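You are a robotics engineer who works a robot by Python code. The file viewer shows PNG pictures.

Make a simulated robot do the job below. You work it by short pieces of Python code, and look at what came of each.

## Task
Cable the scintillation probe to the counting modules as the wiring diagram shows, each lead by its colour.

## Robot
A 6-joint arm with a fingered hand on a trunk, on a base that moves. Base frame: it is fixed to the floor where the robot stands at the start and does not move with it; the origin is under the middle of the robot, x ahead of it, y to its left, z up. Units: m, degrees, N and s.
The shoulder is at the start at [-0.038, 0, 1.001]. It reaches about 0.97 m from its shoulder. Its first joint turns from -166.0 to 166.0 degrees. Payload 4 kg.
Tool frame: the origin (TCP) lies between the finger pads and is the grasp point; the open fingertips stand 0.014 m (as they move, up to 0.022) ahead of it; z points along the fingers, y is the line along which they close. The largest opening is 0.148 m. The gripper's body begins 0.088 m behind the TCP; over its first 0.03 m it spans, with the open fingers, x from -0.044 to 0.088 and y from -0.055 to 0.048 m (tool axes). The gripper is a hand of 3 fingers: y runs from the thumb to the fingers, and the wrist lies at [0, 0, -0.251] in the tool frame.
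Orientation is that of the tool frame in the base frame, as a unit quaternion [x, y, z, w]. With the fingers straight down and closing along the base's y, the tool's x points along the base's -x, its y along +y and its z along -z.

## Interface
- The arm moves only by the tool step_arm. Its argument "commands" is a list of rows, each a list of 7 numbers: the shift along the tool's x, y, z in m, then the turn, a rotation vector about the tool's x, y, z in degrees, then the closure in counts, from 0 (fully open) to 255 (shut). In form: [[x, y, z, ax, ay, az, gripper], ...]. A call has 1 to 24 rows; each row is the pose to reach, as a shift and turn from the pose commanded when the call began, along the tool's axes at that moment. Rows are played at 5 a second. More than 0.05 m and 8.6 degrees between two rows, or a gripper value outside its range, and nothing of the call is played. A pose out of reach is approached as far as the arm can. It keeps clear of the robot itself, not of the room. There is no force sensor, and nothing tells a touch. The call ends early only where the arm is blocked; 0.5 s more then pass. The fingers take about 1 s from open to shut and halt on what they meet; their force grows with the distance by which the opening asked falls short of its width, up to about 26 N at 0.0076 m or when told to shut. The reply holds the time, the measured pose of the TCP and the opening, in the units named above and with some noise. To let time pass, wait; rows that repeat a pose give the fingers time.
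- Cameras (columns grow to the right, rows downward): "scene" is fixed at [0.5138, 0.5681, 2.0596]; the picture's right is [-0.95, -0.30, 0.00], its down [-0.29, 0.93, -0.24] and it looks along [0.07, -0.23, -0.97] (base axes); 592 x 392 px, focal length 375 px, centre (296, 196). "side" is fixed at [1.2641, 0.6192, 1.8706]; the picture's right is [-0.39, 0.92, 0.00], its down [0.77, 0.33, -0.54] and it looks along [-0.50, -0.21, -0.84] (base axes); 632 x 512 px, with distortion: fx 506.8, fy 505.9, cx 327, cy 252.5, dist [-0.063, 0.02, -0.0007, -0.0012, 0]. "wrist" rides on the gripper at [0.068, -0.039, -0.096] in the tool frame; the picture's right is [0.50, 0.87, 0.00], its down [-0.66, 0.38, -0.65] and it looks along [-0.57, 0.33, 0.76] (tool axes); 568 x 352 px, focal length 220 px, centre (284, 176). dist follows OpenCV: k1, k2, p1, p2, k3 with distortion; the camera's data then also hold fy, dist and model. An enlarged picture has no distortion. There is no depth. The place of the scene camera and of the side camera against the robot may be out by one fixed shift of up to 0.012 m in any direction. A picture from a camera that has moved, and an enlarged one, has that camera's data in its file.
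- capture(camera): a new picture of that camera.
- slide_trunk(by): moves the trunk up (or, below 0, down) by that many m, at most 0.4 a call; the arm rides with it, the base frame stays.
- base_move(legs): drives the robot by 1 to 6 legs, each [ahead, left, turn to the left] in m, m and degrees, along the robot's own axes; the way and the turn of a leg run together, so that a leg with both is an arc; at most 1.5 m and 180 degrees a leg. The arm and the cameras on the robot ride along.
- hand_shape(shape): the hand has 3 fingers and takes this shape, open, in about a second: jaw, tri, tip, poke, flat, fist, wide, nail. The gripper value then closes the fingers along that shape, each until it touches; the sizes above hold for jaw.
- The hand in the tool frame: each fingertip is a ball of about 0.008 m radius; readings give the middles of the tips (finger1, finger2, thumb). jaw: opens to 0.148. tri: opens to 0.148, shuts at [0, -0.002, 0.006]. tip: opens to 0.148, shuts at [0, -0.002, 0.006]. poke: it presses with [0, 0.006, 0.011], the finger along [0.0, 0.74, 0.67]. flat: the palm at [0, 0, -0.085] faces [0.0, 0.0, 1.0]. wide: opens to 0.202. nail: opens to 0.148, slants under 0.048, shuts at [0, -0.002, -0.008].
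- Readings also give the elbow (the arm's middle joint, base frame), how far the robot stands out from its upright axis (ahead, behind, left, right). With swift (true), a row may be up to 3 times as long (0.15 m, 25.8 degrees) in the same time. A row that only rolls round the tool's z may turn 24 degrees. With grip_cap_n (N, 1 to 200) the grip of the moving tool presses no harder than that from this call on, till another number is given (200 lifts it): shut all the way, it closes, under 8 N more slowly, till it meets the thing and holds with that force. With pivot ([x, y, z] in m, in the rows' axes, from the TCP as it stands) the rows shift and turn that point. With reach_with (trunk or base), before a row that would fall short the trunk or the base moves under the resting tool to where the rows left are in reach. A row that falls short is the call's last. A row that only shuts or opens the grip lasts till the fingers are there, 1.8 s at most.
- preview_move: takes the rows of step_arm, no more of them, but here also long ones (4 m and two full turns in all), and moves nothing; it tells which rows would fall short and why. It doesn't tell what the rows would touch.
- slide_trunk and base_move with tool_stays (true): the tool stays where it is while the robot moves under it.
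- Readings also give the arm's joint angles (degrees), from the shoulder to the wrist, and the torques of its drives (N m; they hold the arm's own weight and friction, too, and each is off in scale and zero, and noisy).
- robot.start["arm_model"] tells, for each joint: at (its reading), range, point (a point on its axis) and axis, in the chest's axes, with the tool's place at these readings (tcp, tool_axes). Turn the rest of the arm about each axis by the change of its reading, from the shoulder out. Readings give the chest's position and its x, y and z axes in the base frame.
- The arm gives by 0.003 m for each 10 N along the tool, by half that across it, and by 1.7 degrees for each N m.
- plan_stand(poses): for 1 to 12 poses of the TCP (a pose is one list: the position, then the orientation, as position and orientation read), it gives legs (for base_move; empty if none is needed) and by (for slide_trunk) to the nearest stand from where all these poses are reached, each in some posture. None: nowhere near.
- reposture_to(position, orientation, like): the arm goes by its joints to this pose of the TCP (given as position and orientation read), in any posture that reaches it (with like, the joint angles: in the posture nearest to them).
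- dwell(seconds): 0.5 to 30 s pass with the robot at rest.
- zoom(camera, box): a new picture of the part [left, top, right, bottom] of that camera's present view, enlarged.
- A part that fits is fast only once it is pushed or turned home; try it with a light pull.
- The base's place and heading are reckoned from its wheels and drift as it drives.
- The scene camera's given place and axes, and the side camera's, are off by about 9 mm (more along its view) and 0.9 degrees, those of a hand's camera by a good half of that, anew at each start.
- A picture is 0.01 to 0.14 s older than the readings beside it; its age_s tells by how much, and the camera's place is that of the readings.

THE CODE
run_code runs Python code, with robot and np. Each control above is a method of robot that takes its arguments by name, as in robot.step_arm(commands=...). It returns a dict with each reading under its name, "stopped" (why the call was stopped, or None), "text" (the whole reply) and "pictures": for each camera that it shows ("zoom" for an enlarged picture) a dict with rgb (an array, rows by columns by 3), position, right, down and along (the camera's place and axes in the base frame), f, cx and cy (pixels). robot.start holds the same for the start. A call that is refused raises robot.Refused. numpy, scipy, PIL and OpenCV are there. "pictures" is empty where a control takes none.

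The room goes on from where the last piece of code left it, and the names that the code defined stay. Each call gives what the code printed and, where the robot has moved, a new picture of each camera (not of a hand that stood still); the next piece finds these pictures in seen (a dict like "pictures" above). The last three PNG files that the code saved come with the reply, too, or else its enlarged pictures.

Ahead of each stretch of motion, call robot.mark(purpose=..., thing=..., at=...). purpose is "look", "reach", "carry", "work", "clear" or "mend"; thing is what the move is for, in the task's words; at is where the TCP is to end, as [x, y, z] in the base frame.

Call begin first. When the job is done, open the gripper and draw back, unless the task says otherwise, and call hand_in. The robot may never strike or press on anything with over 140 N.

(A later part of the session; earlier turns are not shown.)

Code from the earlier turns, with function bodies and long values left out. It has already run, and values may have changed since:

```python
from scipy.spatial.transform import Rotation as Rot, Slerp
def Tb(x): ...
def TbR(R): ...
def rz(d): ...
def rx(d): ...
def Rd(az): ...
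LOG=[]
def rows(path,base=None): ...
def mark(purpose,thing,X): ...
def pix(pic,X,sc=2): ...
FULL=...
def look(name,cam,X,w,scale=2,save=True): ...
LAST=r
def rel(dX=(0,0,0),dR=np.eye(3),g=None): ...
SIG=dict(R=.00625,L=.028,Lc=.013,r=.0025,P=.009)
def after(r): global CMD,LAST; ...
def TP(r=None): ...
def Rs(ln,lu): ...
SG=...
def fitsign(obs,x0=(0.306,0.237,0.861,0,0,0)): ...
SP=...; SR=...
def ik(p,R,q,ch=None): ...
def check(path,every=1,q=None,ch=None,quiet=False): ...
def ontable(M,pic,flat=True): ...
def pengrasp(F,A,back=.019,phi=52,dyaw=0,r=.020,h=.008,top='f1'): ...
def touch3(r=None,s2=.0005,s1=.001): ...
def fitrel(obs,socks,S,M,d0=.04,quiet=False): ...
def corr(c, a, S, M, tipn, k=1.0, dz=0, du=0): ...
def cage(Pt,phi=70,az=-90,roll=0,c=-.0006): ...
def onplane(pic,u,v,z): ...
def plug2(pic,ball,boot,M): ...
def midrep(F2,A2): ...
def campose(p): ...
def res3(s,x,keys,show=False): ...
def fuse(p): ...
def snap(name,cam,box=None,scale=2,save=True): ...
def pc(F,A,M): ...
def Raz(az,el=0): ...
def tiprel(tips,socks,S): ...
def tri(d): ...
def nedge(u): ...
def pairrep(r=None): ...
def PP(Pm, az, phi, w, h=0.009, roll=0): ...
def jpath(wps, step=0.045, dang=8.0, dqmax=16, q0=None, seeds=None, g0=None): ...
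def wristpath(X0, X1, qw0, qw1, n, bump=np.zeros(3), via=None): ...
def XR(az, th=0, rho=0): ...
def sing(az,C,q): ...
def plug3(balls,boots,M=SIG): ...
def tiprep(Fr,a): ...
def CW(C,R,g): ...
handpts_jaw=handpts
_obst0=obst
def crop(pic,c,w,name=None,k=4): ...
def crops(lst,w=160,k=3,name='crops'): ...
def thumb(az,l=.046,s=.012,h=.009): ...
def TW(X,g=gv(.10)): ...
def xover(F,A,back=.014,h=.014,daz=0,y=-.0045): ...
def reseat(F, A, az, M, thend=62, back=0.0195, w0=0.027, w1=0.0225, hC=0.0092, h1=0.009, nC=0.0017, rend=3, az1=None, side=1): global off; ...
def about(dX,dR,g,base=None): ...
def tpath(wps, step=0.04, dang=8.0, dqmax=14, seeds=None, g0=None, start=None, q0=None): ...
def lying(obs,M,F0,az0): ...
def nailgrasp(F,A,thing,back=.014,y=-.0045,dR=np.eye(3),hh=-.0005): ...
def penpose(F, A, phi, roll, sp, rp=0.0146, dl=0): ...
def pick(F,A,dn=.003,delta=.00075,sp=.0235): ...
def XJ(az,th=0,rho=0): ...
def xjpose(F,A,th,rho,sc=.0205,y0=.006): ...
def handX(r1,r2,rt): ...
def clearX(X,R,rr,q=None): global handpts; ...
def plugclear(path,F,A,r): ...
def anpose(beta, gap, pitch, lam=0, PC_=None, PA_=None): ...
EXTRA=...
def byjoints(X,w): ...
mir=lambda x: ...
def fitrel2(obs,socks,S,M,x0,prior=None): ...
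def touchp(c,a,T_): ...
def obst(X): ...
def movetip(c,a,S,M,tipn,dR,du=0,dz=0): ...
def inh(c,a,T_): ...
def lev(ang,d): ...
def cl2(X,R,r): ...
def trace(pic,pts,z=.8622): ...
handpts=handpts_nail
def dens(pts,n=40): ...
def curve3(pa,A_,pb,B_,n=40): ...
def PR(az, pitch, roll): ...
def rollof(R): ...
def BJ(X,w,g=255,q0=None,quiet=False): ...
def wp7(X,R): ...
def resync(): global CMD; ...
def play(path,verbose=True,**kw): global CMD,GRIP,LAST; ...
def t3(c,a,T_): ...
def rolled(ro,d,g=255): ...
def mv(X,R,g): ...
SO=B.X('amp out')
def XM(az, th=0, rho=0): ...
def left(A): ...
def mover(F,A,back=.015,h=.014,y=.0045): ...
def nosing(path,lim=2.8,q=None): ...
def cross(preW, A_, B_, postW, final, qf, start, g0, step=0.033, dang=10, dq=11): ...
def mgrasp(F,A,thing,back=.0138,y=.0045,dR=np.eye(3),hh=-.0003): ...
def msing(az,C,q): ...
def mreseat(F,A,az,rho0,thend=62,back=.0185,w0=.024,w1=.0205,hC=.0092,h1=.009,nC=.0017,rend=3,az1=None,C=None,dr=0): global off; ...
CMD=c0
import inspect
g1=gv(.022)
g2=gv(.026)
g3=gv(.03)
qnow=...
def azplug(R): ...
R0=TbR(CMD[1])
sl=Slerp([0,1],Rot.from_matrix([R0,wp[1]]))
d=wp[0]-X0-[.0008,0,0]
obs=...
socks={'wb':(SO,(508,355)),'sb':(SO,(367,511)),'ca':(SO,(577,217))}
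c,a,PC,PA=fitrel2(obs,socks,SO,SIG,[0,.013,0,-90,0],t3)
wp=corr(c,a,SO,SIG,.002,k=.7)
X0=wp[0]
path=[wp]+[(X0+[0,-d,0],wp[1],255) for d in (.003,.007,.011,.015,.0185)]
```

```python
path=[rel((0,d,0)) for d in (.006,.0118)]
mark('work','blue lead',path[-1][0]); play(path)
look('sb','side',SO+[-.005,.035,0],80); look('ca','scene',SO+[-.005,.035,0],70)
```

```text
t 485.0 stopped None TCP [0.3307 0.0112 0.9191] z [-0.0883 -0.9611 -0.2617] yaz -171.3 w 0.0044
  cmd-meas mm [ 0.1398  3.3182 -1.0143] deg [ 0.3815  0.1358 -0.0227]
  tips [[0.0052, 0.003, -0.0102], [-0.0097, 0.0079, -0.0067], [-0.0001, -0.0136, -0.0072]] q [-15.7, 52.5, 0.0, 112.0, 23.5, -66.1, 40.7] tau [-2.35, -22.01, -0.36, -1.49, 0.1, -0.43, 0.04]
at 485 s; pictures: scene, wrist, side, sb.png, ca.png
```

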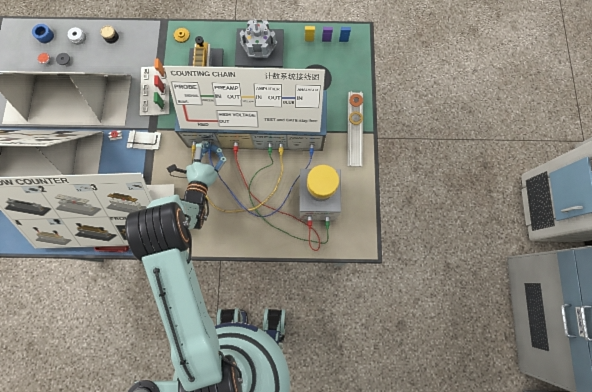

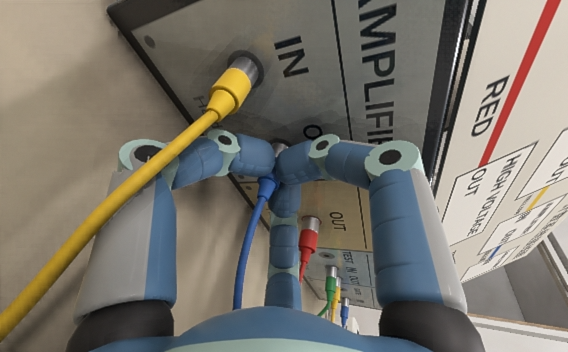

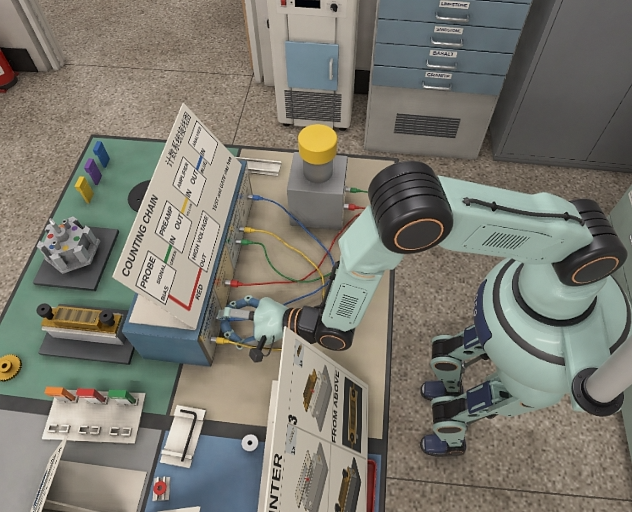

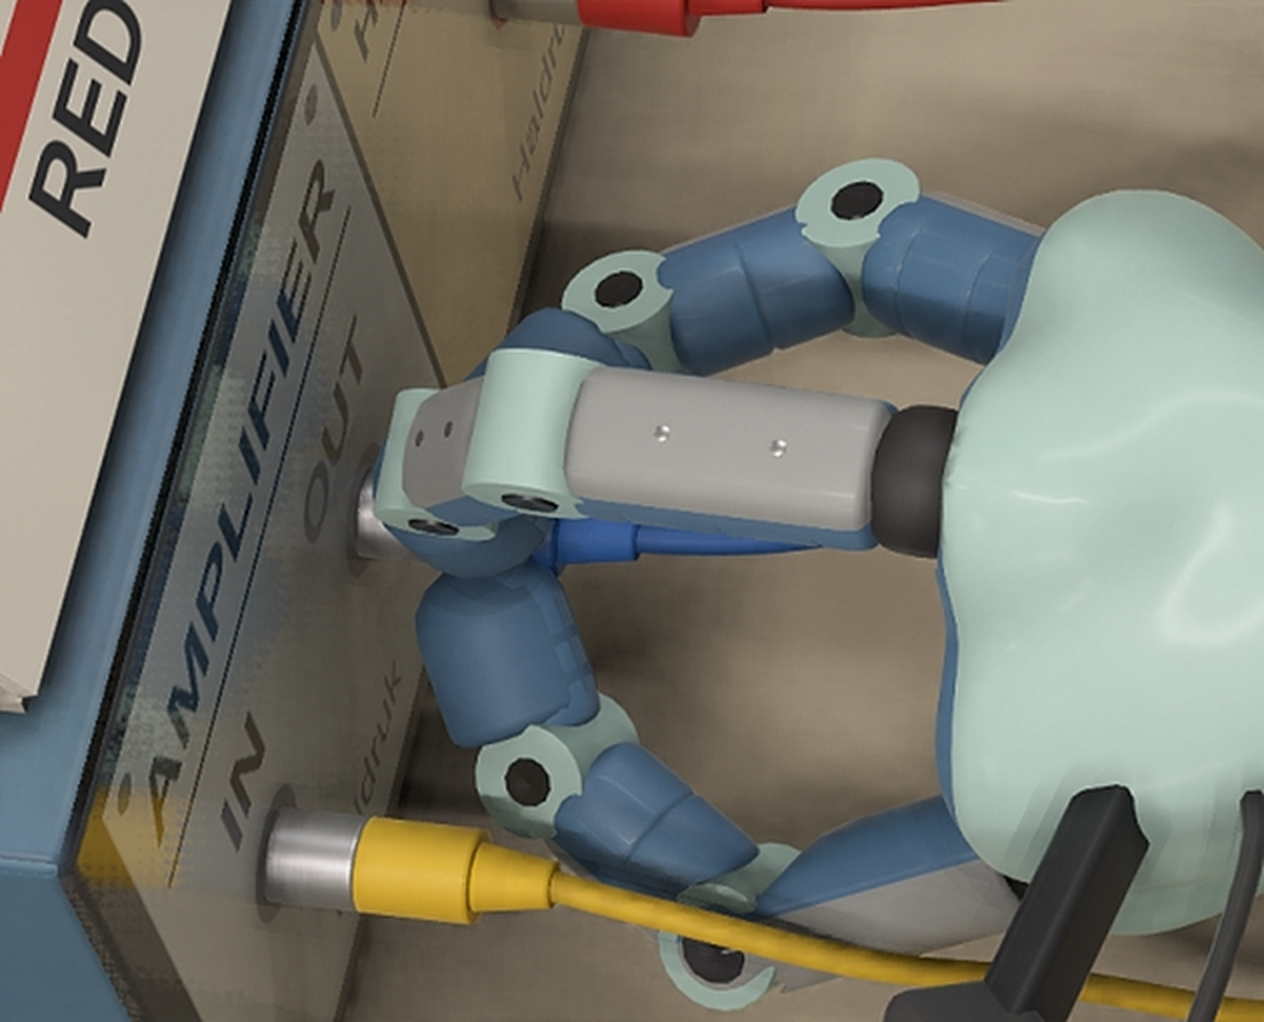

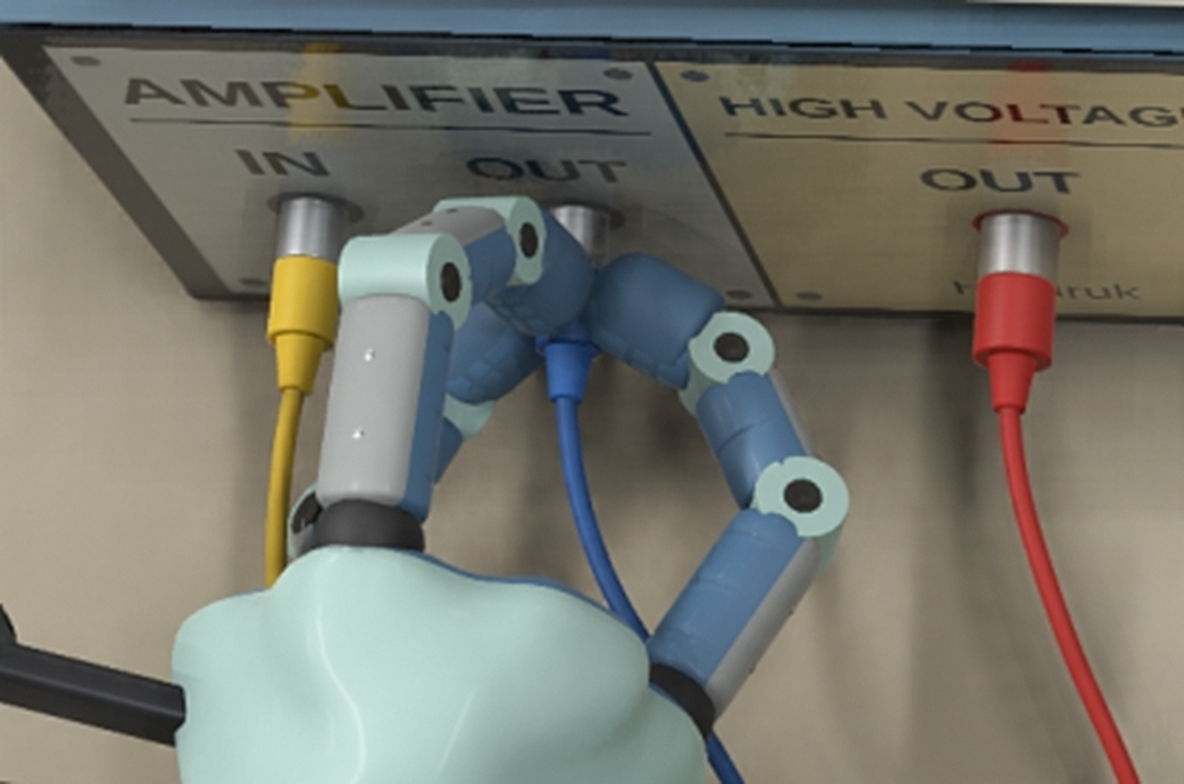

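```python
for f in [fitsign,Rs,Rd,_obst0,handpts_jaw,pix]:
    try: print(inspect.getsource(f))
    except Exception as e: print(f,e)
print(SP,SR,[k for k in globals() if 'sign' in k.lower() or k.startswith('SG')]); print(robot.start['pictures'].keys()); print(wp7)
from PIL import Image
for cam in ('scene','side'):
    im=Image.fromarray(np.asarray(robot.start['pictures'][cam]['rgb']).astype('uint8')); im=im.resize((im.width*2,im.height*2),Image.LANCZOS); im.save(f'start_{cam}.png')
```

```text
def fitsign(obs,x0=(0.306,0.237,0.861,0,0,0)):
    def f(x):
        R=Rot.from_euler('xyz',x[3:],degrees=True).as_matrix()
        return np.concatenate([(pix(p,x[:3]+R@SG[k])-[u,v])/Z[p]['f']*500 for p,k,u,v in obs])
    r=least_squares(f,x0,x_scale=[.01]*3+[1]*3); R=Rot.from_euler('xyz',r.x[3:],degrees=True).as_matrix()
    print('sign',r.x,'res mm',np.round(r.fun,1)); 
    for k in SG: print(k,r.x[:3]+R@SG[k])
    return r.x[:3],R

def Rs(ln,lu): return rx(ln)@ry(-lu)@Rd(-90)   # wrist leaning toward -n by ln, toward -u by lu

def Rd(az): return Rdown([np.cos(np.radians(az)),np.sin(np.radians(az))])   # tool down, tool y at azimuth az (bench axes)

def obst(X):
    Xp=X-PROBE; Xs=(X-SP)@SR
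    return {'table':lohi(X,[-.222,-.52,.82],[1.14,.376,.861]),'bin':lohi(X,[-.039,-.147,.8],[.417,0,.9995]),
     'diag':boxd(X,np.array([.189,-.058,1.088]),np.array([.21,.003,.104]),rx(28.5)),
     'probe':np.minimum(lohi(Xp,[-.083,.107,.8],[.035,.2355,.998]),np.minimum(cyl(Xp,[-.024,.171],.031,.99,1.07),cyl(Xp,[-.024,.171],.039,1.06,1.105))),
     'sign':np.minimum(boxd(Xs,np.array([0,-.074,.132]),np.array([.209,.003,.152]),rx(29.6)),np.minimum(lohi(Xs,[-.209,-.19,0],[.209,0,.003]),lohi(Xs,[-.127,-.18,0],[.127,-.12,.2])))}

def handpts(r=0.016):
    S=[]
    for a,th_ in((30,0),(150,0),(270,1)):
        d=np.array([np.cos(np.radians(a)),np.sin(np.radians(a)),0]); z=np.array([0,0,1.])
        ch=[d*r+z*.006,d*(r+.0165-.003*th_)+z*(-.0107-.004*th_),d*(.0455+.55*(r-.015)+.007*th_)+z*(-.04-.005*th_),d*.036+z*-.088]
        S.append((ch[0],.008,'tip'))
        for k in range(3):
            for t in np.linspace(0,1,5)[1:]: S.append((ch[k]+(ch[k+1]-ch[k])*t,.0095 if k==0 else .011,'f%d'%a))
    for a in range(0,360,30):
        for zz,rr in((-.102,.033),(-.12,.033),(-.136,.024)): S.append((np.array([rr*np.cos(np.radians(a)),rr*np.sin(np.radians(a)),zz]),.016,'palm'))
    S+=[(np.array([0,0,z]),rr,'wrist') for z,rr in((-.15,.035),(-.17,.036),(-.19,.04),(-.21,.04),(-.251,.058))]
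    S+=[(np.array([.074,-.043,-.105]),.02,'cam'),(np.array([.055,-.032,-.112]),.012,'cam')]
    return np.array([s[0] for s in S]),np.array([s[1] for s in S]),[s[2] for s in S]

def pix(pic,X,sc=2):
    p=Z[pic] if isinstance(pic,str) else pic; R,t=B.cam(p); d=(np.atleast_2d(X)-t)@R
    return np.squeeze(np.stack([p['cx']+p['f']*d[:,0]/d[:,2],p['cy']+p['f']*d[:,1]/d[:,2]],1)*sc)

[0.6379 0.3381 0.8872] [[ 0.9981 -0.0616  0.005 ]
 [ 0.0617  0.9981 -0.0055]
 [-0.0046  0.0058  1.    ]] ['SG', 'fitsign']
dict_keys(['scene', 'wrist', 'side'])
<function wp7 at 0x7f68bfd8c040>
at 485 s; pictures: start_scene.png, start_side.png
```

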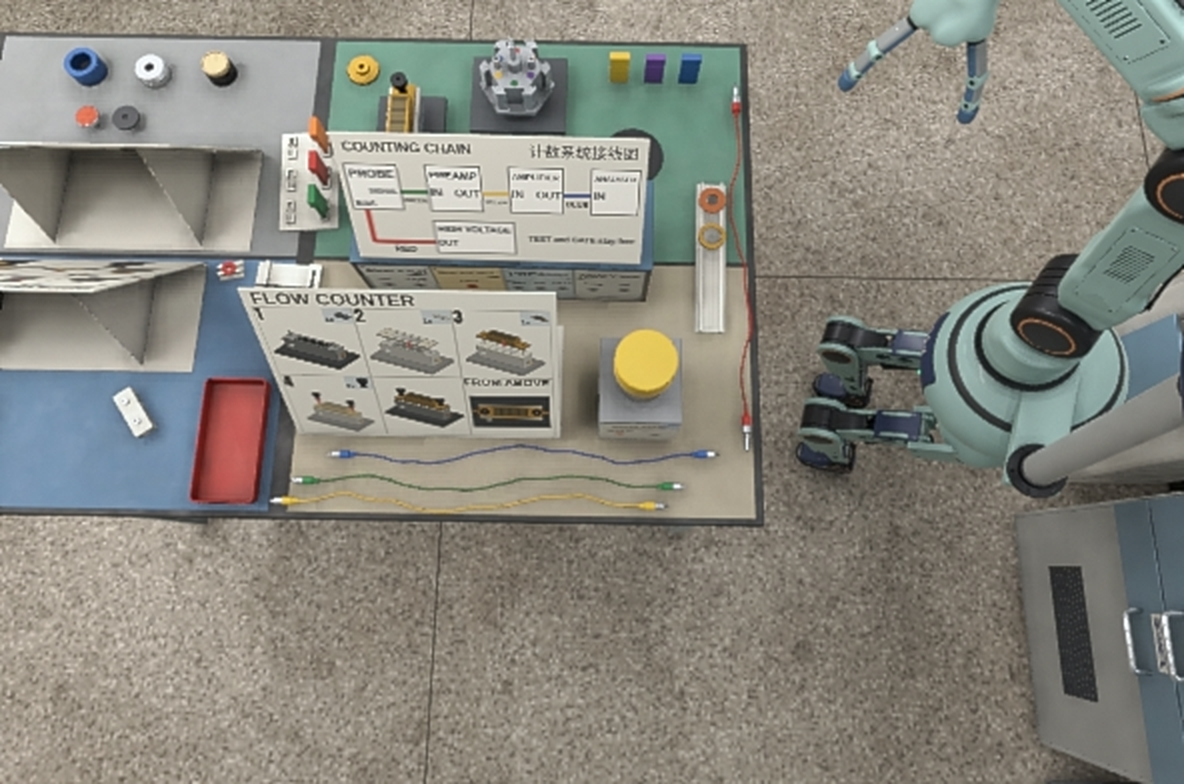

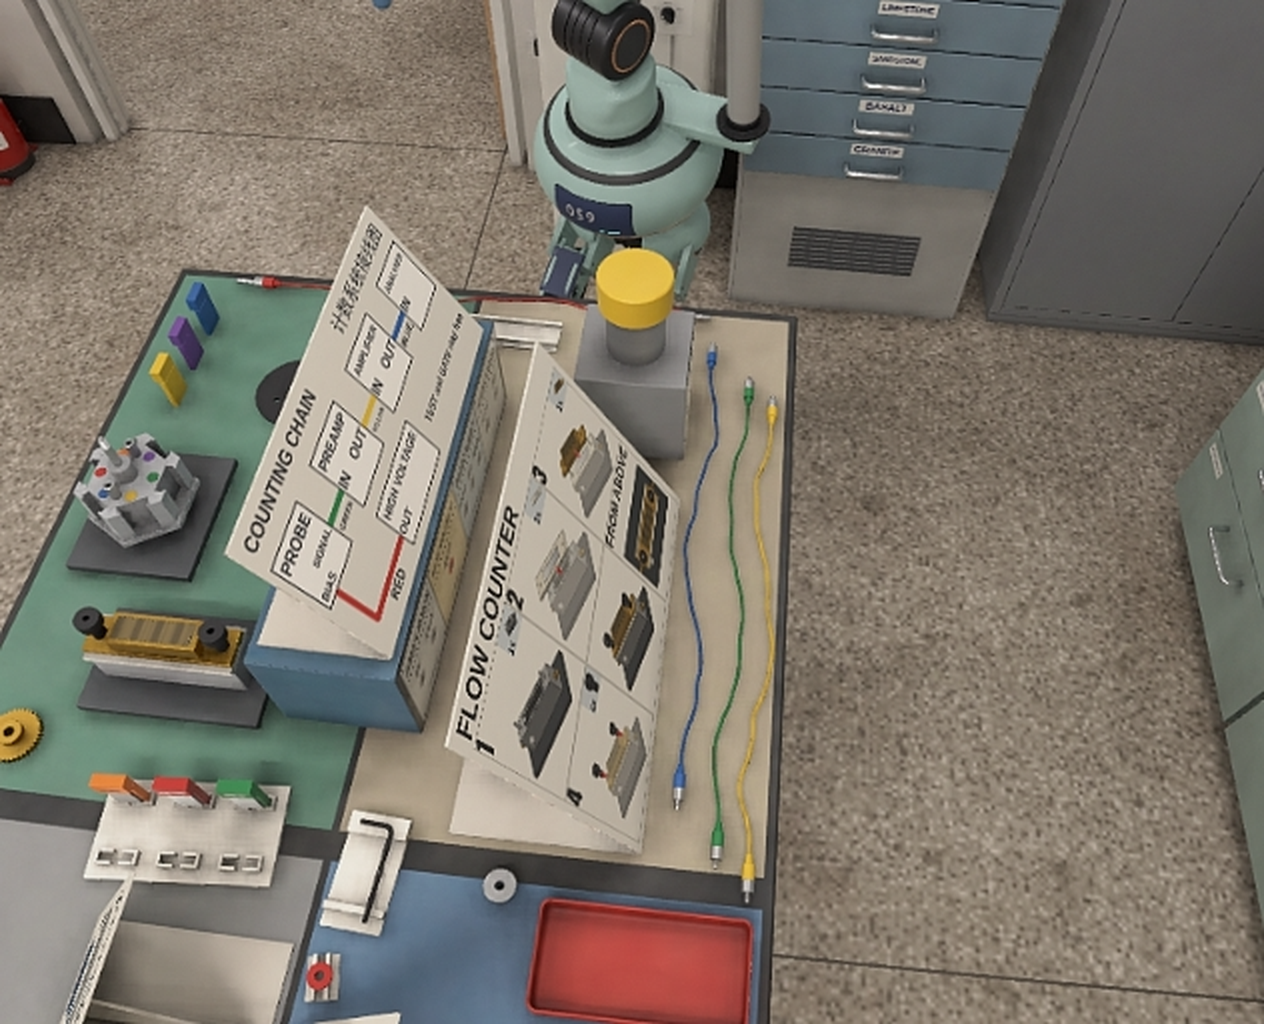

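```python
print(SG)
S0=np.array([.306,.237,.861])
for cam in ('scene','side'):
    p=FULL[cam]
    for k,v in SG.items():
        out=[]
        for P_,R_ in ((S0,np.eye(3)),(SP,SR)):
            c=pix(p,P_+R_@v,1)
            if cam=='side':
                d=(c-[p['cx'],p['cy']])/p['f']; r2=d@d; c=np.array([p['cx'],p['cy']])+d*p['f']*(1-.063*r2+.02*r2*r2)
            out.append((2*c).round(0))
        print(cam,k,out)
snap('g1','scene',[0,130,220,276]); snap('g2','side',[190,300,450,510])
```

```text
{'tf': [0.209, -0.1485, 0.263], 'tn': [-0.209, -0.1485, 0.263], 'bf': [0.209, 0, 0.003], 'bn': [-0.209, 0, 0.003], 'ff': [0.209, -0.19, 0.002], 'fn': [-0.209, -0.19, 0.002], 'g1': [-0.1254, -0.18, 0.002], 'g2': [0.1254, -0.18, 0.002]}
scene tf [array([240., 287.]), array([-52., 358.])]
scene tn [array([557., 294.]), array([281., 345.])]
scene bf [array([302., 432.]), array([ 74., 497.])]
scene bn [array([561., 438.]), array([344., 487.])]
scene ff [array([315., 320.]), array([ 89., 379.])]
scene fn [array([565., 326.]), array([349., 369.])]
scene g1 [array([514., 331.]), array([296., 377.])]
scene g2 [array([364., 327.]), array([140., 383.])]
side tf [array([445., 742.]), array([ 504., 1311.])]
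side tn [array([538., 340.]), array([569., 651.])]
side bf [array([638., 852.]), array([ 731., 1278.])]
side bn [array([679., 499.]), array([736., 769.])]
side ff [array([448., 830.]), array([ 493., 1263.])]
side fn [array([523., 485.]), array([546., 760.])]
side g1 [array([518., 544.]), array([547., 844.])]
side g2 [array([475., 751.]), array([ 517., 1144.])]
at 485 s; pictures: g1.png, g2.png
```

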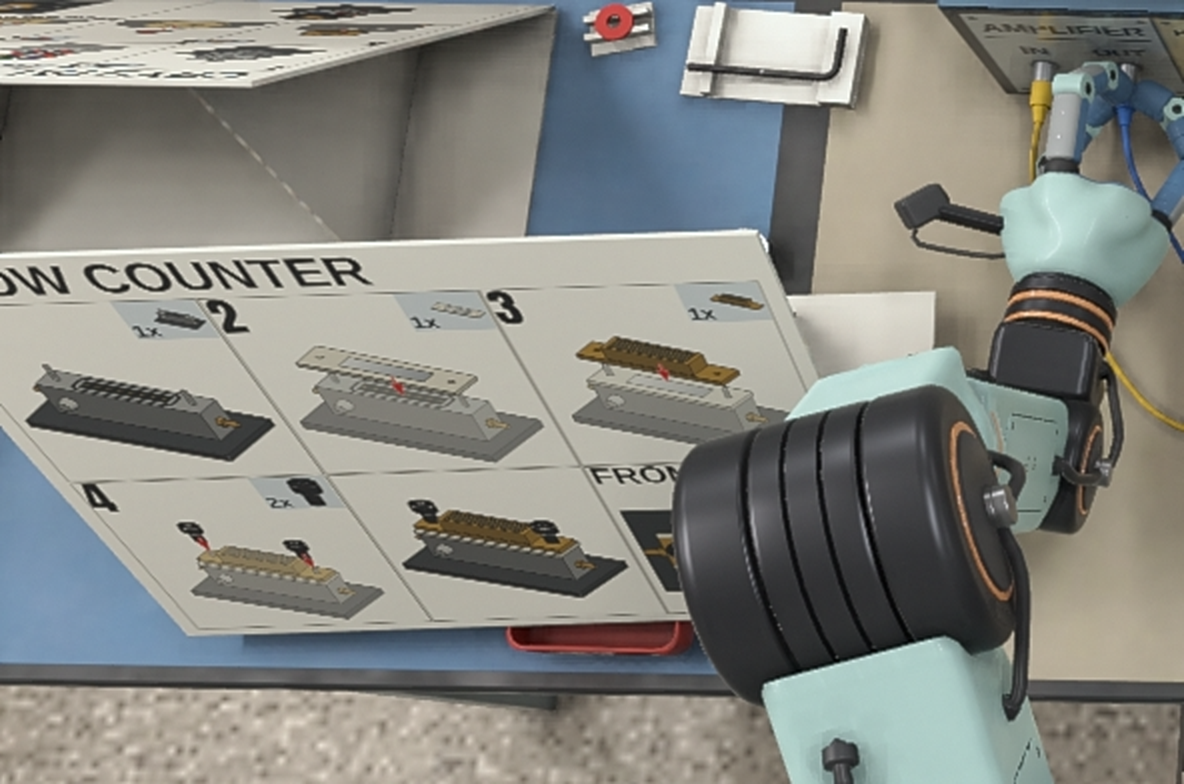

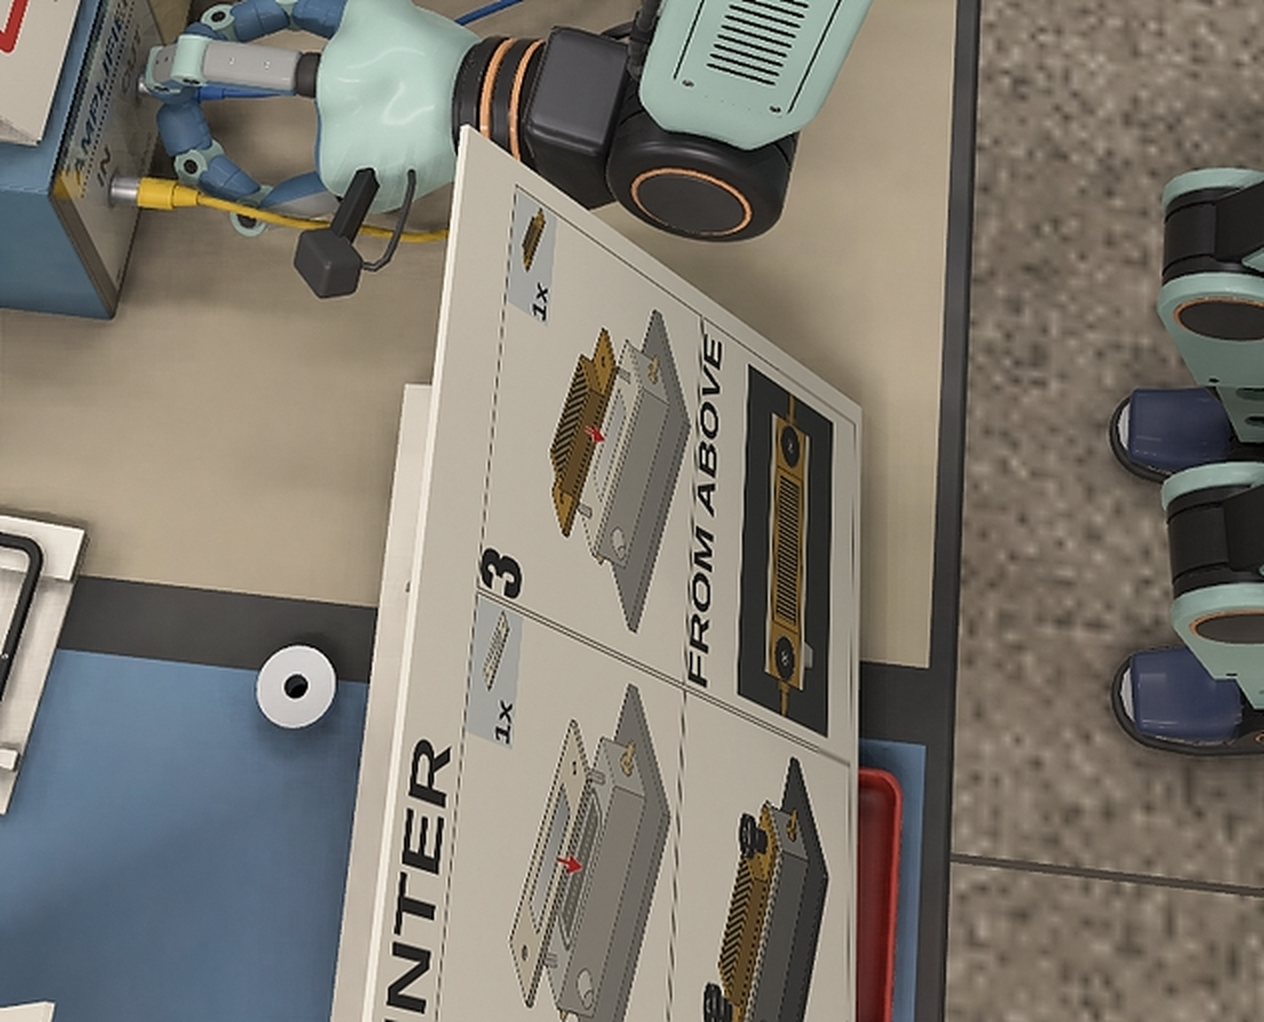

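```python
SP,SR=fitsign([('g1','tn',761,231),('g1','bf',190,635),('g1','fn',935,292),('g2','tn',466,127),('g2','bn',861,406),('g2','fn',405,384)],(.638,.338,.887,0,0,3.5))
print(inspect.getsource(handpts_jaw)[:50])
yaw=np.degrees(np.arctan2(SR[1,0],SR[0,0]))
GT=np.array([0,-.14,.248])
def spose(P_,yaw,th,lean,lu=9):   # TCP pose when the sign's front edge is at P_, tipped forward by th
    return (P_+rz(yaw)@rx(-th)@GT, rz(yaw)@Rs(lean,lu))
for nm,(X_,R_) in dict(grasp=spose(SP,yaw,0,16),tip=spose(SP,yaw,22.5,5),mid=spose(np.array([.47,.33,.915]),2,22.5,5),down=spose(np.array([.306,.27,.861]),0,22.5,5),end=spose(np.array([.306,.27,.866]),0,0,16)).items():
    q_,e=ik(X_,R_,np.array([-30,20,90,0,70,0.])); print(nm,X_.round(4),R_[:,2].round(2),q_.round(0),e)
print([ (i,round(l['time'],1) if 'time' in l else None) for i,l in enumerate(LOG[-3:])], LOG[-1].keys())
for i,l in enumerate(LOG):
    if l.get('position') is not None and 1.08<l['position'][2]<1.25 and l.get('grip_width',1)<.012: print(i,np.round(l['position'],3),l['grip_width'],np.round(l['joint_angles'],0) if 'joint_angles' in l else '',l['fingertips'])
```

```text
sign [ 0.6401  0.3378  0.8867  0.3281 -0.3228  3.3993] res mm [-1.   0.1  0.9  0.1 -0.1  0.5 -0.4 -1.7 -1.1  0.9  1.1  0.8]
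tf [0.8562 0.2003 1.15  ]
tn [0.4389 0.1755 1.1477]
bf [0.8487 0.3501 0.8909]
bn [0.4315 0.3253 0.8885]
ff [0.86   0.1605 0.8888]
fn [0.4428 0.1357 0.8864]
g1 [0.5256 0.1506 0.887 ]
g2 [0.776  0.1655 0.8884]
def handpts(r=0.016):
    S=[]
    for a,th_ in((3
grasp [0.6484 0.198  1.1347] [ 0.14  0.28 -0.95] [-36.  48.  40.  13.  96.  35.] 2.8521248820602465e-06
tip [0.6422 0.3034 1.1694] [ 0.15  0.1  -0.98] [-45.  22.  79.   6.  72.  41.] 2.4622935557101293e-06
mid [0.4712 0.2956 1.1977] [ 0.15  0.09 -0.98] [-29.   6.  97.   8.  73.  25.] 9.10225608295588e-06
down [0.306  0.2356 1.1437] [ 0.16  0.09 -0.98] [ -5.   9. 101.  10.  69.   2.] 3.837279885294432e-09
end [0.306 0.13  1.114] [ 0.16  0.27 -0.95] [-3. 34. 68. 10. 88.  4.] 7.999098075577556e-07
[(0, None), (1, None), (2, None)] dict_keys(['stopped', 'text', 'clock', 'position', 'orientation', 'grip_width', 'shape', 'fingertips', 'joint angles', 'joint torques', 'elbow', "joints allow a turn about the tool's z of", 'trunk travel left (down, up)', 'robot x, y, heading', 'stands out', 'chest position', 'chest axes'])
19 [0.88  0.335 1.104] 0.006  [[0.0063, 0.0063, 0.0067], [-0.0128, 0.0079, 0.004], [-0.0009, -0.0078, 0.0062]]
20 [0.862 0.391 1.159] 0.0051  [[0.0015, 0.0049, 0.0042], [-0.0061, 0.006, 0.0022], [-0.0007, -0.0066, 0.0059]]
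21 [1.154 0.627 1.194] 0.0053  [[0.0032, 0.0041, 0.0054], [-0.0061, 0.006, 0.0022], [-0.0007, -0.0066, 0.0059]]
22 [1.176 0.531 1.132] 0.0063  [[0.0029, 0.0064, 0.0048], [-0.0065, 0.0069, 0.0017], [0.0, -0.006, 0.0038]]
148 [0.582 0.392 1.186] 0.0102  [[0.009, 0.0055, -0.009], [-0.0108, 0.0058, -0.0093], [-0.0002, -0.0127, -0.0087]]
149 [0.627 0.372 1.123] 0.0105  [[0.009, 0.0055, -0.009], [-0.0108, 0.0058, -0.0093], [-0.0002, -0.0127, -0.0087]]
at 485 s; pictures: none, as the robot has not moved
```

```python
for i in range(15,25):
    l=LOG[i]; print(i,l['clock'],np.round(l['position'],3),Rot.from_quat(l['orientation']).as_matrix()[:,2].round(2),l['grip_width'],l['shape'],np.round(l['joint angles'],0),np.round(l['joint torques'],1),l['fingertips'])
print(LAST['trunk travel left (down, up)'],LAST['stands out'])
```

```text
15 67.7 [0.539 0.42  0.932] [ 0.  0. -1.] 0.0334 jaw [ 32.   9.   0. 105.   7.  57. -35.] [  0.7 -16.9  -0.3  -5.2   0.1   0.1   0.1] [[0.021, 0.0126, 0.0061], [-0.021, 0.0121, 0.0056], [-0.0004, -0.0241, 0.0056]]
16 73.5 [0.652 0.392 0.933] [-0.  0. -1.] 0.0345 jaw [ 17.  11.   0. 100.   4.  58. -18.] [  0.  -18.6  -0.2  -5.3   0.4  -0.1   0. ] [[0.0217, 0.0119, 0.0065], [-0.022, 0.013, 0.0055], [-0.0004, -0.0241, 0.0056]]
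17 78.1 [0.652 0.394 1.081] [ 0. -0. -1.] 0.0346 jaw [ 17.  13.   0. 106.   2.  56. -17.] [ -0.4 -16.5  -0.2  -5.5   0.3   0.    0. ] [[0.0222, 0.0132, 0.0066], [-0.022, 0.013, 0.0055], [-0.0004, -0.0241, 0.0056]]
18 80.9 [0.886 0.318 1.132] [ 0.07  0.31 -0.95] 0.0543 jaw [ -3.  44.   0.  46.  10. 100.   6.] [ -0.6 -27.   -0.3  -5.5   0.4   0.1  -0. ] [[0.0307, 0.0181, 0.0061], [-0.0303, 0.019, 0.0056], [0.0003, -0.0351, 0.0057]]
19 83.7 [0.88  0.335 1.104] [ 0.06  0.31 -0.95] 0.006 jaw [-3. 40.  0. 58. 10. 92.  4.] [ -0.8 -27.1  -0.4  -5.6   0.4   0.2   0. ] [[0.0063, 0.0063, 0.0067], [-0.0128, 0.0079, 0.004], [-0.0009, -0.0078, 0.0062]]
20 85.7 [0.862 0.391 1.159] [ 0.13  0.12 -0.98] 0.0051 jaw [-4. 19.  0. 83.  9. 76.  2.] [ -0.6 -20.7   0.   -6.4   0.5   0.1   0.1] [[0.0015, 0.0049, 0.0042], [-0.0061, 0.006, 0.0022], [-0.0007, -0.0066, 0.0059]]
21 90.2 [1.154 0.627 1.194] [ 0.11  0.13 -0.99] 0.0053 jaw [-46.  24.   0.  73.   5.  77.  42.] [ -1.6 -23.1  -0.5  -6.4   0.6  -0.1   0. ] [[0.0032, 0.0041, 0.0054], [-0.0061, 0.006, 0.0022], [-0.0007, -0.0066, 0.0059]]
22 93.4 [1.176 0.531 1.132] [ 0.07  0.31 -0.95] 0.0063 jaw [-35.  46.   0.  44.  14.  93.  35.] [  1.3 -19.   -0.5  -3.1  -2.   -0.6   0.1] [[0.0029, 0.0064, 0.0048], [-0.0065, 0.0069, 0.0017], [0.0, -0.006, 0.0038]]
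23 95.1 [1.164 0.517 1.196] [ 0.1   0.17 -0.98] 0.0494 jaw [-36.  39.   0.  45.   8.  92.  36.] [ -1.7 -25.9  -0.1  -5.8   0.5  -0.    0. ] [[0.0291, 0.0163, 0.0059], [-0.0281, 0.0163, 0.0061], [-0.0003, -0.0331, 0.0055]]
24 97.4 [0.829 0.423 1.152] [ 0.07 -0.24 -0.97] 0.0351 jaw [ -7.   2.   0. 110.  -4.  48.  31.] [ -1.3 -13.3  -0.4  -5.9   0.   -0.1   0.1] [[0.0217, 0.0129, 0.0069], [-0.0231, 0.0134, 0.0059], [0.0001, -0.0255, 0.0065]]
[-0.3, 0.017] [0.651, 0.26, 0.349, 0.26]
at 485 s; pictures: none, as the robot has not moved
```

```python
GT=np.array([0,-.139,.244])
XG,RG=spose(SP,yaw,0,16); XV=XG-RG[:,2]*.056; qV,e=ik(XV,RG,np.array([-36,48,40,13,96,35.])); print(XG,XV,qV.round(0),e)
EXTRA['bfar']=(np.array([SO+[0,t,0] for t in np.linspace(0,.03,6)]),.0063)
X0=Tb(CMD[0])+[0,-.003,0]; R0=TbR(CMD[1]); X1=X0+[0,.002,0]
rel_=[(X1,R0,g1),(X1,R0,g1),(X0+[0,.007,0],R0,g1),(X0+[-.001,.014,.002],R0,g2),(X0+[-.005,.023,.008],R0,g2),(X0+[-.011,.031,.021],R0,g2),(X0+[-.016,.037,.044],R0,g2)]
q4,_=ik(*rel_[-1][:2],qnow()); print(q4.round(0))
w1=BJ([.313,.075,1.04],[19,-46,40],g2,q4); w2=BJ([.325,.115,1.13],[16,-20,38],g3,w1[1])
A_=BJ([.348,.14,1.178],[15,-3,37],g3,w2[1]); B_=BJ([.362,.148,1.193],[15,3,37],g3,A_[1]); w5=BJ([.49,.178,1.235],[13,48,36],g3,B_[1])
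sw=cross([w1,w2],A_,B_,[w5],(XV,RG,g3),qV,rel_[-1][:2],g2,step=.04,dang=8.3,dq=12)
check(rel_,quiet=True); check(sw,q=q4)
Rr_=Rot.from_matrix([p_[1] for p_ in sw]); print(np.degrees((Rr_[:-1].inv()*Rr_[1:]).magnitude()).round(1)); print((np.linalg.norm(np.diff([p_[0] for p_ in sw],axis=0),axis=1)*1e3).round(0))
```

```text
[0.6484 0.199  1.1307] [0.6405 0.1833 1.1839] [-35.  59.   8.  14. 115.  39.] 0.0031649217422680953
[-15.  44. 122.  23. -67.  42.]
[0.313 0.075 1.04 ] [-13.  25. 129.  19. -46.  40.] [-91.  25.  11.]
[0.325 0.115 1.13 ] [-12.   5. 131.  16. -20.  38.] [-83.  32.   9.]
[0.348 0.14  1.178] [-13.  -3. 128.  15.  -3.  37.] [-76.  37.   7.]
[0.362 0.148 1.193] [-14.  -5. 125.  15.   3.  37.] [-73.  39.   6.]
[0.49  0.178 1.235] [-24.   5.  96.  13.  48.  36.] [-41.  61.  -8.]
no ik 1
rows 7 max dq 4 {'table': (15, 'f270', 0), 'bin': (3, 'f30', 0), 'diag': (26, 'f30', 0), 'probe': (212, 'f150', 6), 'sign': (25, 'wrist', 2), 'green': (124, 'f150', 5), 'blue': (251, 'f150', 6), 'yellow': (160, 'f150', 5), 'red': (17, 'f150', 0), 'yfar': (9, 'f270', 0), 'rplug': (281, 'f150', 6), 'gfar': (328, 'f150', 6), 'ycord': (-11, 'f270', 5), 'rcord': (19, 'f150', 0), 'bfar': (2, 'tip', 0)}
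0 [0.314 0.053 0.979] [-15.  40. 124.  22. -63.  41.] dq 4 
1 [0.313 0.064 1.011] [-14.  32. 127.  20. -54.  41.] dq 9 
2 [0.313 0.077 1.044] [-13.  24. 130.  19. -45.  40.] dq 9 
3 [0.315 0.09  1.076] [-12.  17. 131.  18. -36.  39.] dq 9 
4 [0.32  0.104 1.107] [-12.  10. 131.  17. -27.  39.] dq 9 
5 [0.327 0.119 1.138] [-12.   4. 131.  16. -17.  38.] dq 10 
6 [0.34  0.133 1.166] [-12.  -1. 129.  15.  -8.  37.] dq 10 
7 [0.348 0.14  1.178] [-13.  -3. 128.  15.  -3.  37.] dq 5 
8 [0.362 0.148 1.193] [-14.  -5. 125.  15.   3.  37.] dq 6 
9 [0.378 0.153 1.202] [-15.  -5. 123.  15.   8.  37.] dq 5 
10 [0.41  0.163 1.218] [-17.  -5. 117.  14.  19.  36.] dq 11 
11 [0.442 0.171 1.228] [-20.  -2. 110.  13.  30.  36.] dq 11 
12 [0.47  0.176 1.234] [-22.   1. 102.  13.  41.  36.] dq 11 
13 [0.497 0.178 1.235] [-24.   7.  93.  13.  51.  36.] dq 10 
14 [0.523 0.18  1.233] [-26.  13.  84.  13.  61.  36.] dq 10 
15 [0.549 0.181 1.228] [-28.  20.  73.  13.  72.  36.] dq 11 
16 [0.572 0.182 1.221] [-30.  27.  62.  13.  82.  37.] dq 11 
17 [0.593 0.183 1.213] [-31.  35.  51.  13.  91.  37.] dq 11 
18 [0.61  0.183 1.204] [-32.  42.  39.  13.  99.  38.] dq 11 
19 [0.625 0.183 1.195] [-34.  49.  28.  14. 106.  38.] dq 11 
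20 [0.636 0.183 1.187] [-35.  55.  17.  14. 111.  38.] dq 11 
21 [0.641 0.183 1.184] [-35.  51.  26.  13. 106.  37.] dq 9 BAD
rows 22 max dq 11 {'table': (77, 'f270', 0), 'bin': (44, 'f30', 0), 'diag': (50, 'f30', 0), 'probe': (208, 'f150', 1), 'sign': (26, 'cam', 3), 'green': (133, 'f150', 0), 'blue': (254, 'f150', 0), 'yellow': (167, 'f150', 0), 'red': (52, 'f150', 0), 'yfar': (48, 'f270', 0), 'rplug': (280, 'f150', 0), 'gfar': (327, 'f150', 0), 'ycord': (33, 'f270', 0), 'rcord': (54, 'f150', 0), 'bfar': (43, 'f270', 0)}
[4.4 3.9 3.5 3.4 3.7 4.3 2.2 3.1 3.4 7.5 7.8 7.8 7.8 7.8 7.8 7.3 6.  4.6 3.2 2.  0.7]
[35. 35. 35. 35. 35. 35. 16. 22. 19. 37. 34. 30. 27. 26. 26. 25. 22. 20. 17. 14.  5.]
at 485 s; pictures: none, as the robot has not moved
```

```python
XV=np.array([.64,.193,1.188]); RV=rz(yaw)@Rs(8,9); qV,e=ik(XV,RV,np.array([-36,39,45,8,92,36.])); print(qV.round(0),e)
w5=BJ([.49,.178,1.228],[12,47,36],g3,B_[1])
sw=cross([w1,w2],A_,B_,[w5],(XV,RV,g3),qV,rel_[-1][:2],g2,step=.042,dang=8.3,dq=13)
check(sw,q=q4,every=3)
pv=robot.preview_move(commands=rows((rel_+sw)[:24])); print(pv['text'][:200])
if 'every row' in pv['text']:
    mark('clear','blue lead',sw[2][0]); play(rel_+sw[:3])
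    look('sb','side',SO+[-.005,.035,0],110)
```

```text
[-37.  41.  44.   9.  92.  35.] 6.015706990831154e-07
[0.49  0.178 1.228] [-24.   5.  97.  12.  47.  36.] [-42.  61.  -6.]
0 [0.314 0.054 0.981] [-15.  39. 125.  22. -62.  41.] dq 5 
3 [0.318 0.098 1.094] [-12.  13. 131.  17. -31.  39.] dq 10 
6 [0.348 0.14  1.178] [-13.  -3. 128.  15.  -3.  37.] dq 5 
9 [0.411 0.162 1.215] [-17.  -4. 116.  14.  21.  37.] dq 11 
12 [0.503 0.18  1.228] [-25.   7.  93.  12.  51.  36.] dq 10 
15 [0.598 0.19  1.207] [-34.  29.  62.   9.  80.  36.] dq 12 
17 [0.64  0.193 1.188] [-37.  41.  44.   9.  92.  35.] dq 6 
rows 18 max dq 12 {'table': (80, 'f270', 0), 'bin': (46, 'f30', 0), 'diag': (52, 'f30', 0), 'probe': (208, 'f150', 1), 'sign': (28, 'cam', 2), 'green': (134, 'f150', 0), 'blue': (255, 'f150', 0), 'yellow': (168, 'f150', 0), 'red': (55, 'f150', 0), 'yfar': (51, 'f270', 0), 'rplug': (280, 'f150', 0), 'gfar': (327, 'f150', 0), 'ycord': (37, 'f270', 0), 'rcord': (56, 'f150', 0), 'bfar': (46, 'f270', 0)}
every row is in reach
fingertips at the last pose, as now bent (base frame): [[1.165, 0.518, 1.205], [1.153, 0.51, 1.198], [1.155, 0.532, 1.204]]
t 487.5 stopped None TCP [0.3164 0.0827 1.0565] z [ 0.0163 -0.8939 -0.448 ] yaz -157.9 w 0.0263
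  cmd-meas mm [-2.8347 -0.6898  0.9744] deg [-0.1418  0.3152 -0.1944]
  tips [[0.018, 0.0104, -0.0077], [-0.0194, 0.0109, -0.0081], [-0.0003, -0.0212, -0.0086]] q [-12.7, 20.9, 0.0, 130.1, 18.3, -41.2, 39.9] tau [-1.6, -17.06, -0.21, -3.93, 0.08, -0.65, 0.13]
at 487 s; pictures: scene, wrist, side, sb.png
```

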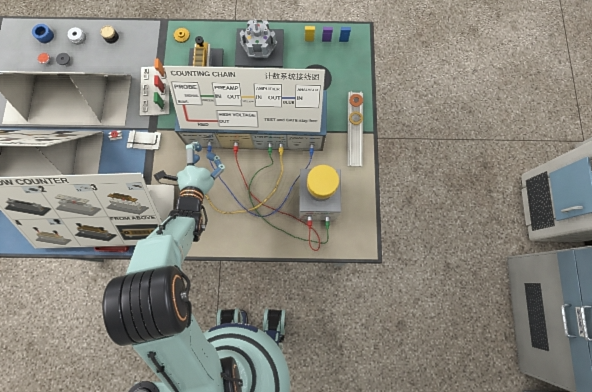

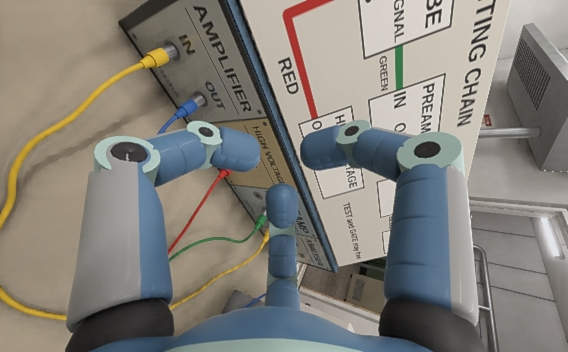

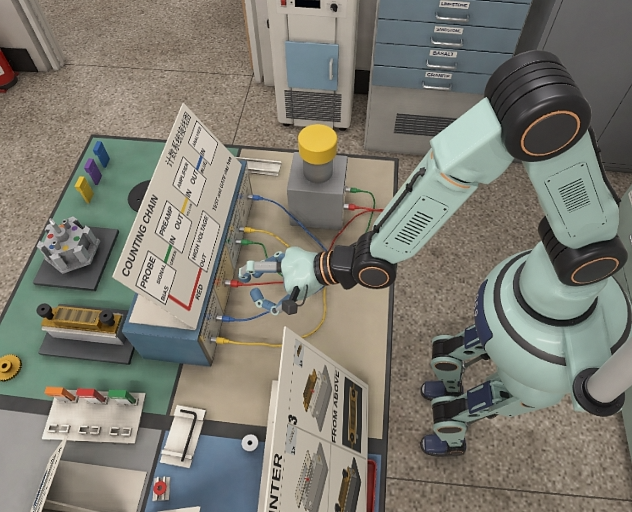

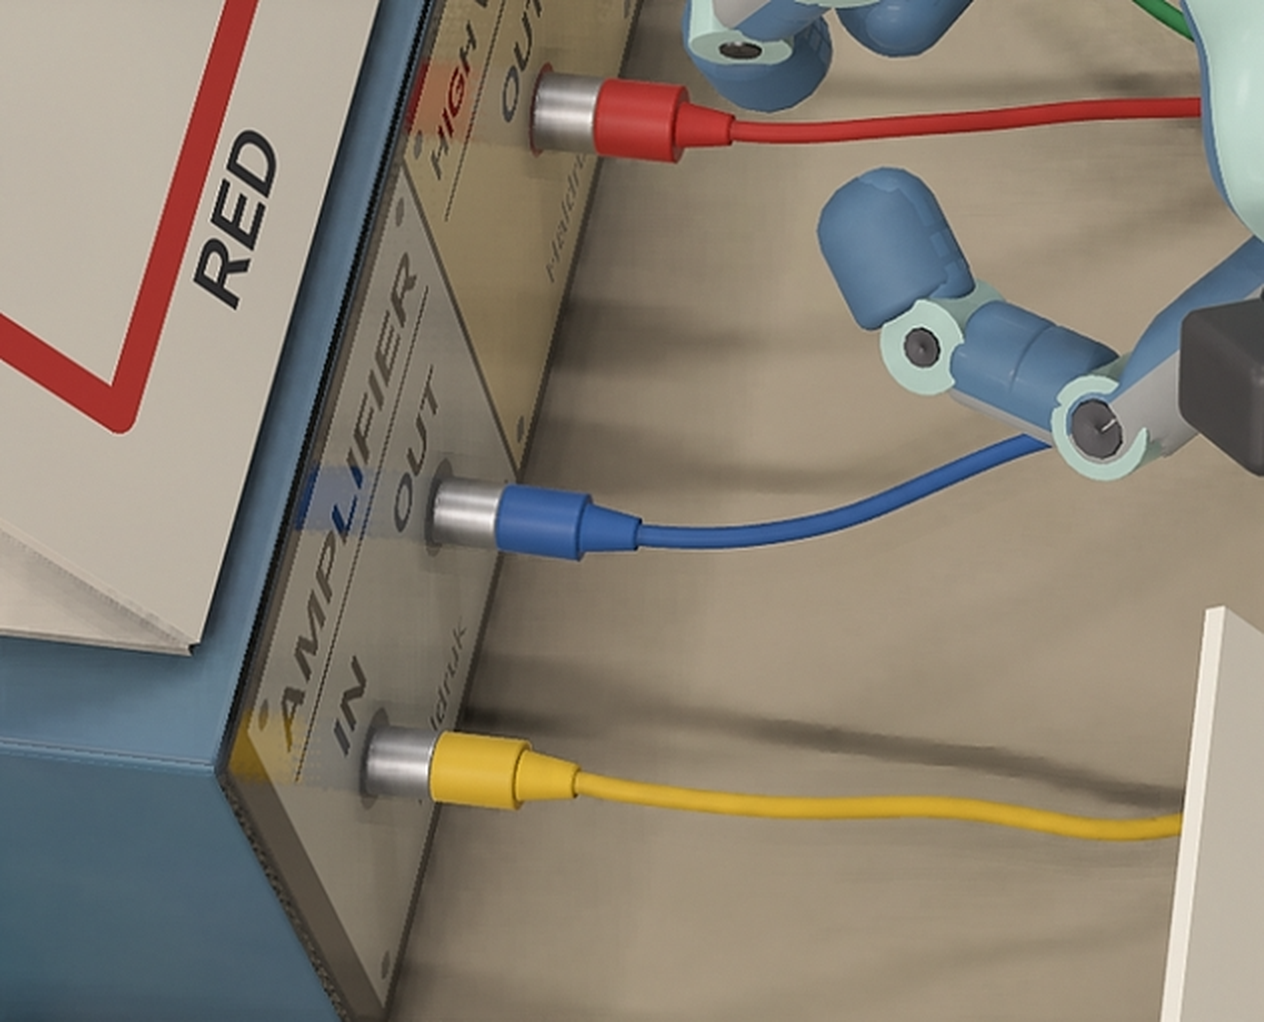

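```python
rest=sw[3:]
pv=robot.preview_move(commands=rows(rest)); print(pv['text'][:100])
if 'every row' in pv['text']:
    mark('reach','FLOW COUNTER sign',XG); play(rest)
    if not LAST['stopped'] and np.linalg.norm(TP()[0]-XV)<.01:
        handpts_nail=handpts
        r=robot.hand_shape(shape='jaw'); c_=CMD; after(r); CMD=c_; GRIP=0; SHAPE='jaw'; handpts=handpts_jaw
    look('c2','scene',np.array([.17,.17,.87]),200); look('s2','side',np.array([.17,.15,.87]),250); snap('w1','wrist',[84,20,484,268])
```

```text
every row is in reach
fingertips at the last pose, as now bent (base frame): [[1.191, 0.521, 1.199],
t 491.0 stopped None TCP [0.6388 0.1959 1.1885] z [ 0.1485  0.1415 -0.9787] yaz -86.6 w 0.0287
  cmd-meas mm [ 1.2372 -2.8691 -0.5   ] deg [0.2918 0.0284 0.0169]
  tips [[0.0185, 0.0113, -0.0089], [-0.0203, 0.0118, -0.0079], [-0.0003, -0.0229, -0.0073]] q [-37.1, 39.6, 0.0, 45.6, 8.5, 91.4, 35.3] tau [-2.83, -25.27, -0.27, -5.58, 0.38, 0.0, 0.11]
clock: 491.9
position: [1.1708, 0.5261, 1.1881]
orientation: [0.979, 0.174, 0.065, -0.08]
grip_width: 0.1407
shape: jaw
fingertips: [[0.0694, 0.0396, 0.0072], [-0.0701, 0.0391, 0.0067], [-0.0001, -0.0813, 0.0072]]
joint angles: [-37.1, 39.6, 0.0, 45.6, 8.5, 91.5, 35.3]
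joint torques: [-2.28, -25.62, -0.3, -5.77, 0.45, 0.0, 0.05]
elbow: [0.8628, 0.6794, 1.3961]
trunk travel left (down, up): [-0.3, 0.017]
robot x, y, heading: [0.6422, 0.8411, -71.5]
stands out: [0.561, 0.26, 0.488, 0.26]
chest position: [0.6242, 0.882, 1.1553]
chest axes: [[0.3136, -0.9444, -0.099], [0.9491, 0.3151, 0.0], [0.0312, -0.094, 0.9951]]
t 491.9 stopped None TCP [0.6389 0.1959 1.1881] z [ 0.1485  0.1415 -0.9787] yaz -86.6 w 0.1407
  cmd-meas mm [0. 0. 0.] deg [0. 0. 0.]
  tips [[0.0694, 0.0396, 0.0072], [-0.0701, 0.0391, 0.0067], [-0.0001, -0.0813, 0.0072]] q [-37.1, 39.6, 0.0, 45.6, 8.5, 91.5, 35.3] tau [-2.28, -25.62, -0.3, -5.77, 0.45, 0.0, 0.05]
base in bench [0.2285 0.6545 0.    ] -88.88042897596088
at 492 s; pictures: scene, wrist, side, c2.png, s2.png, w1.png
```

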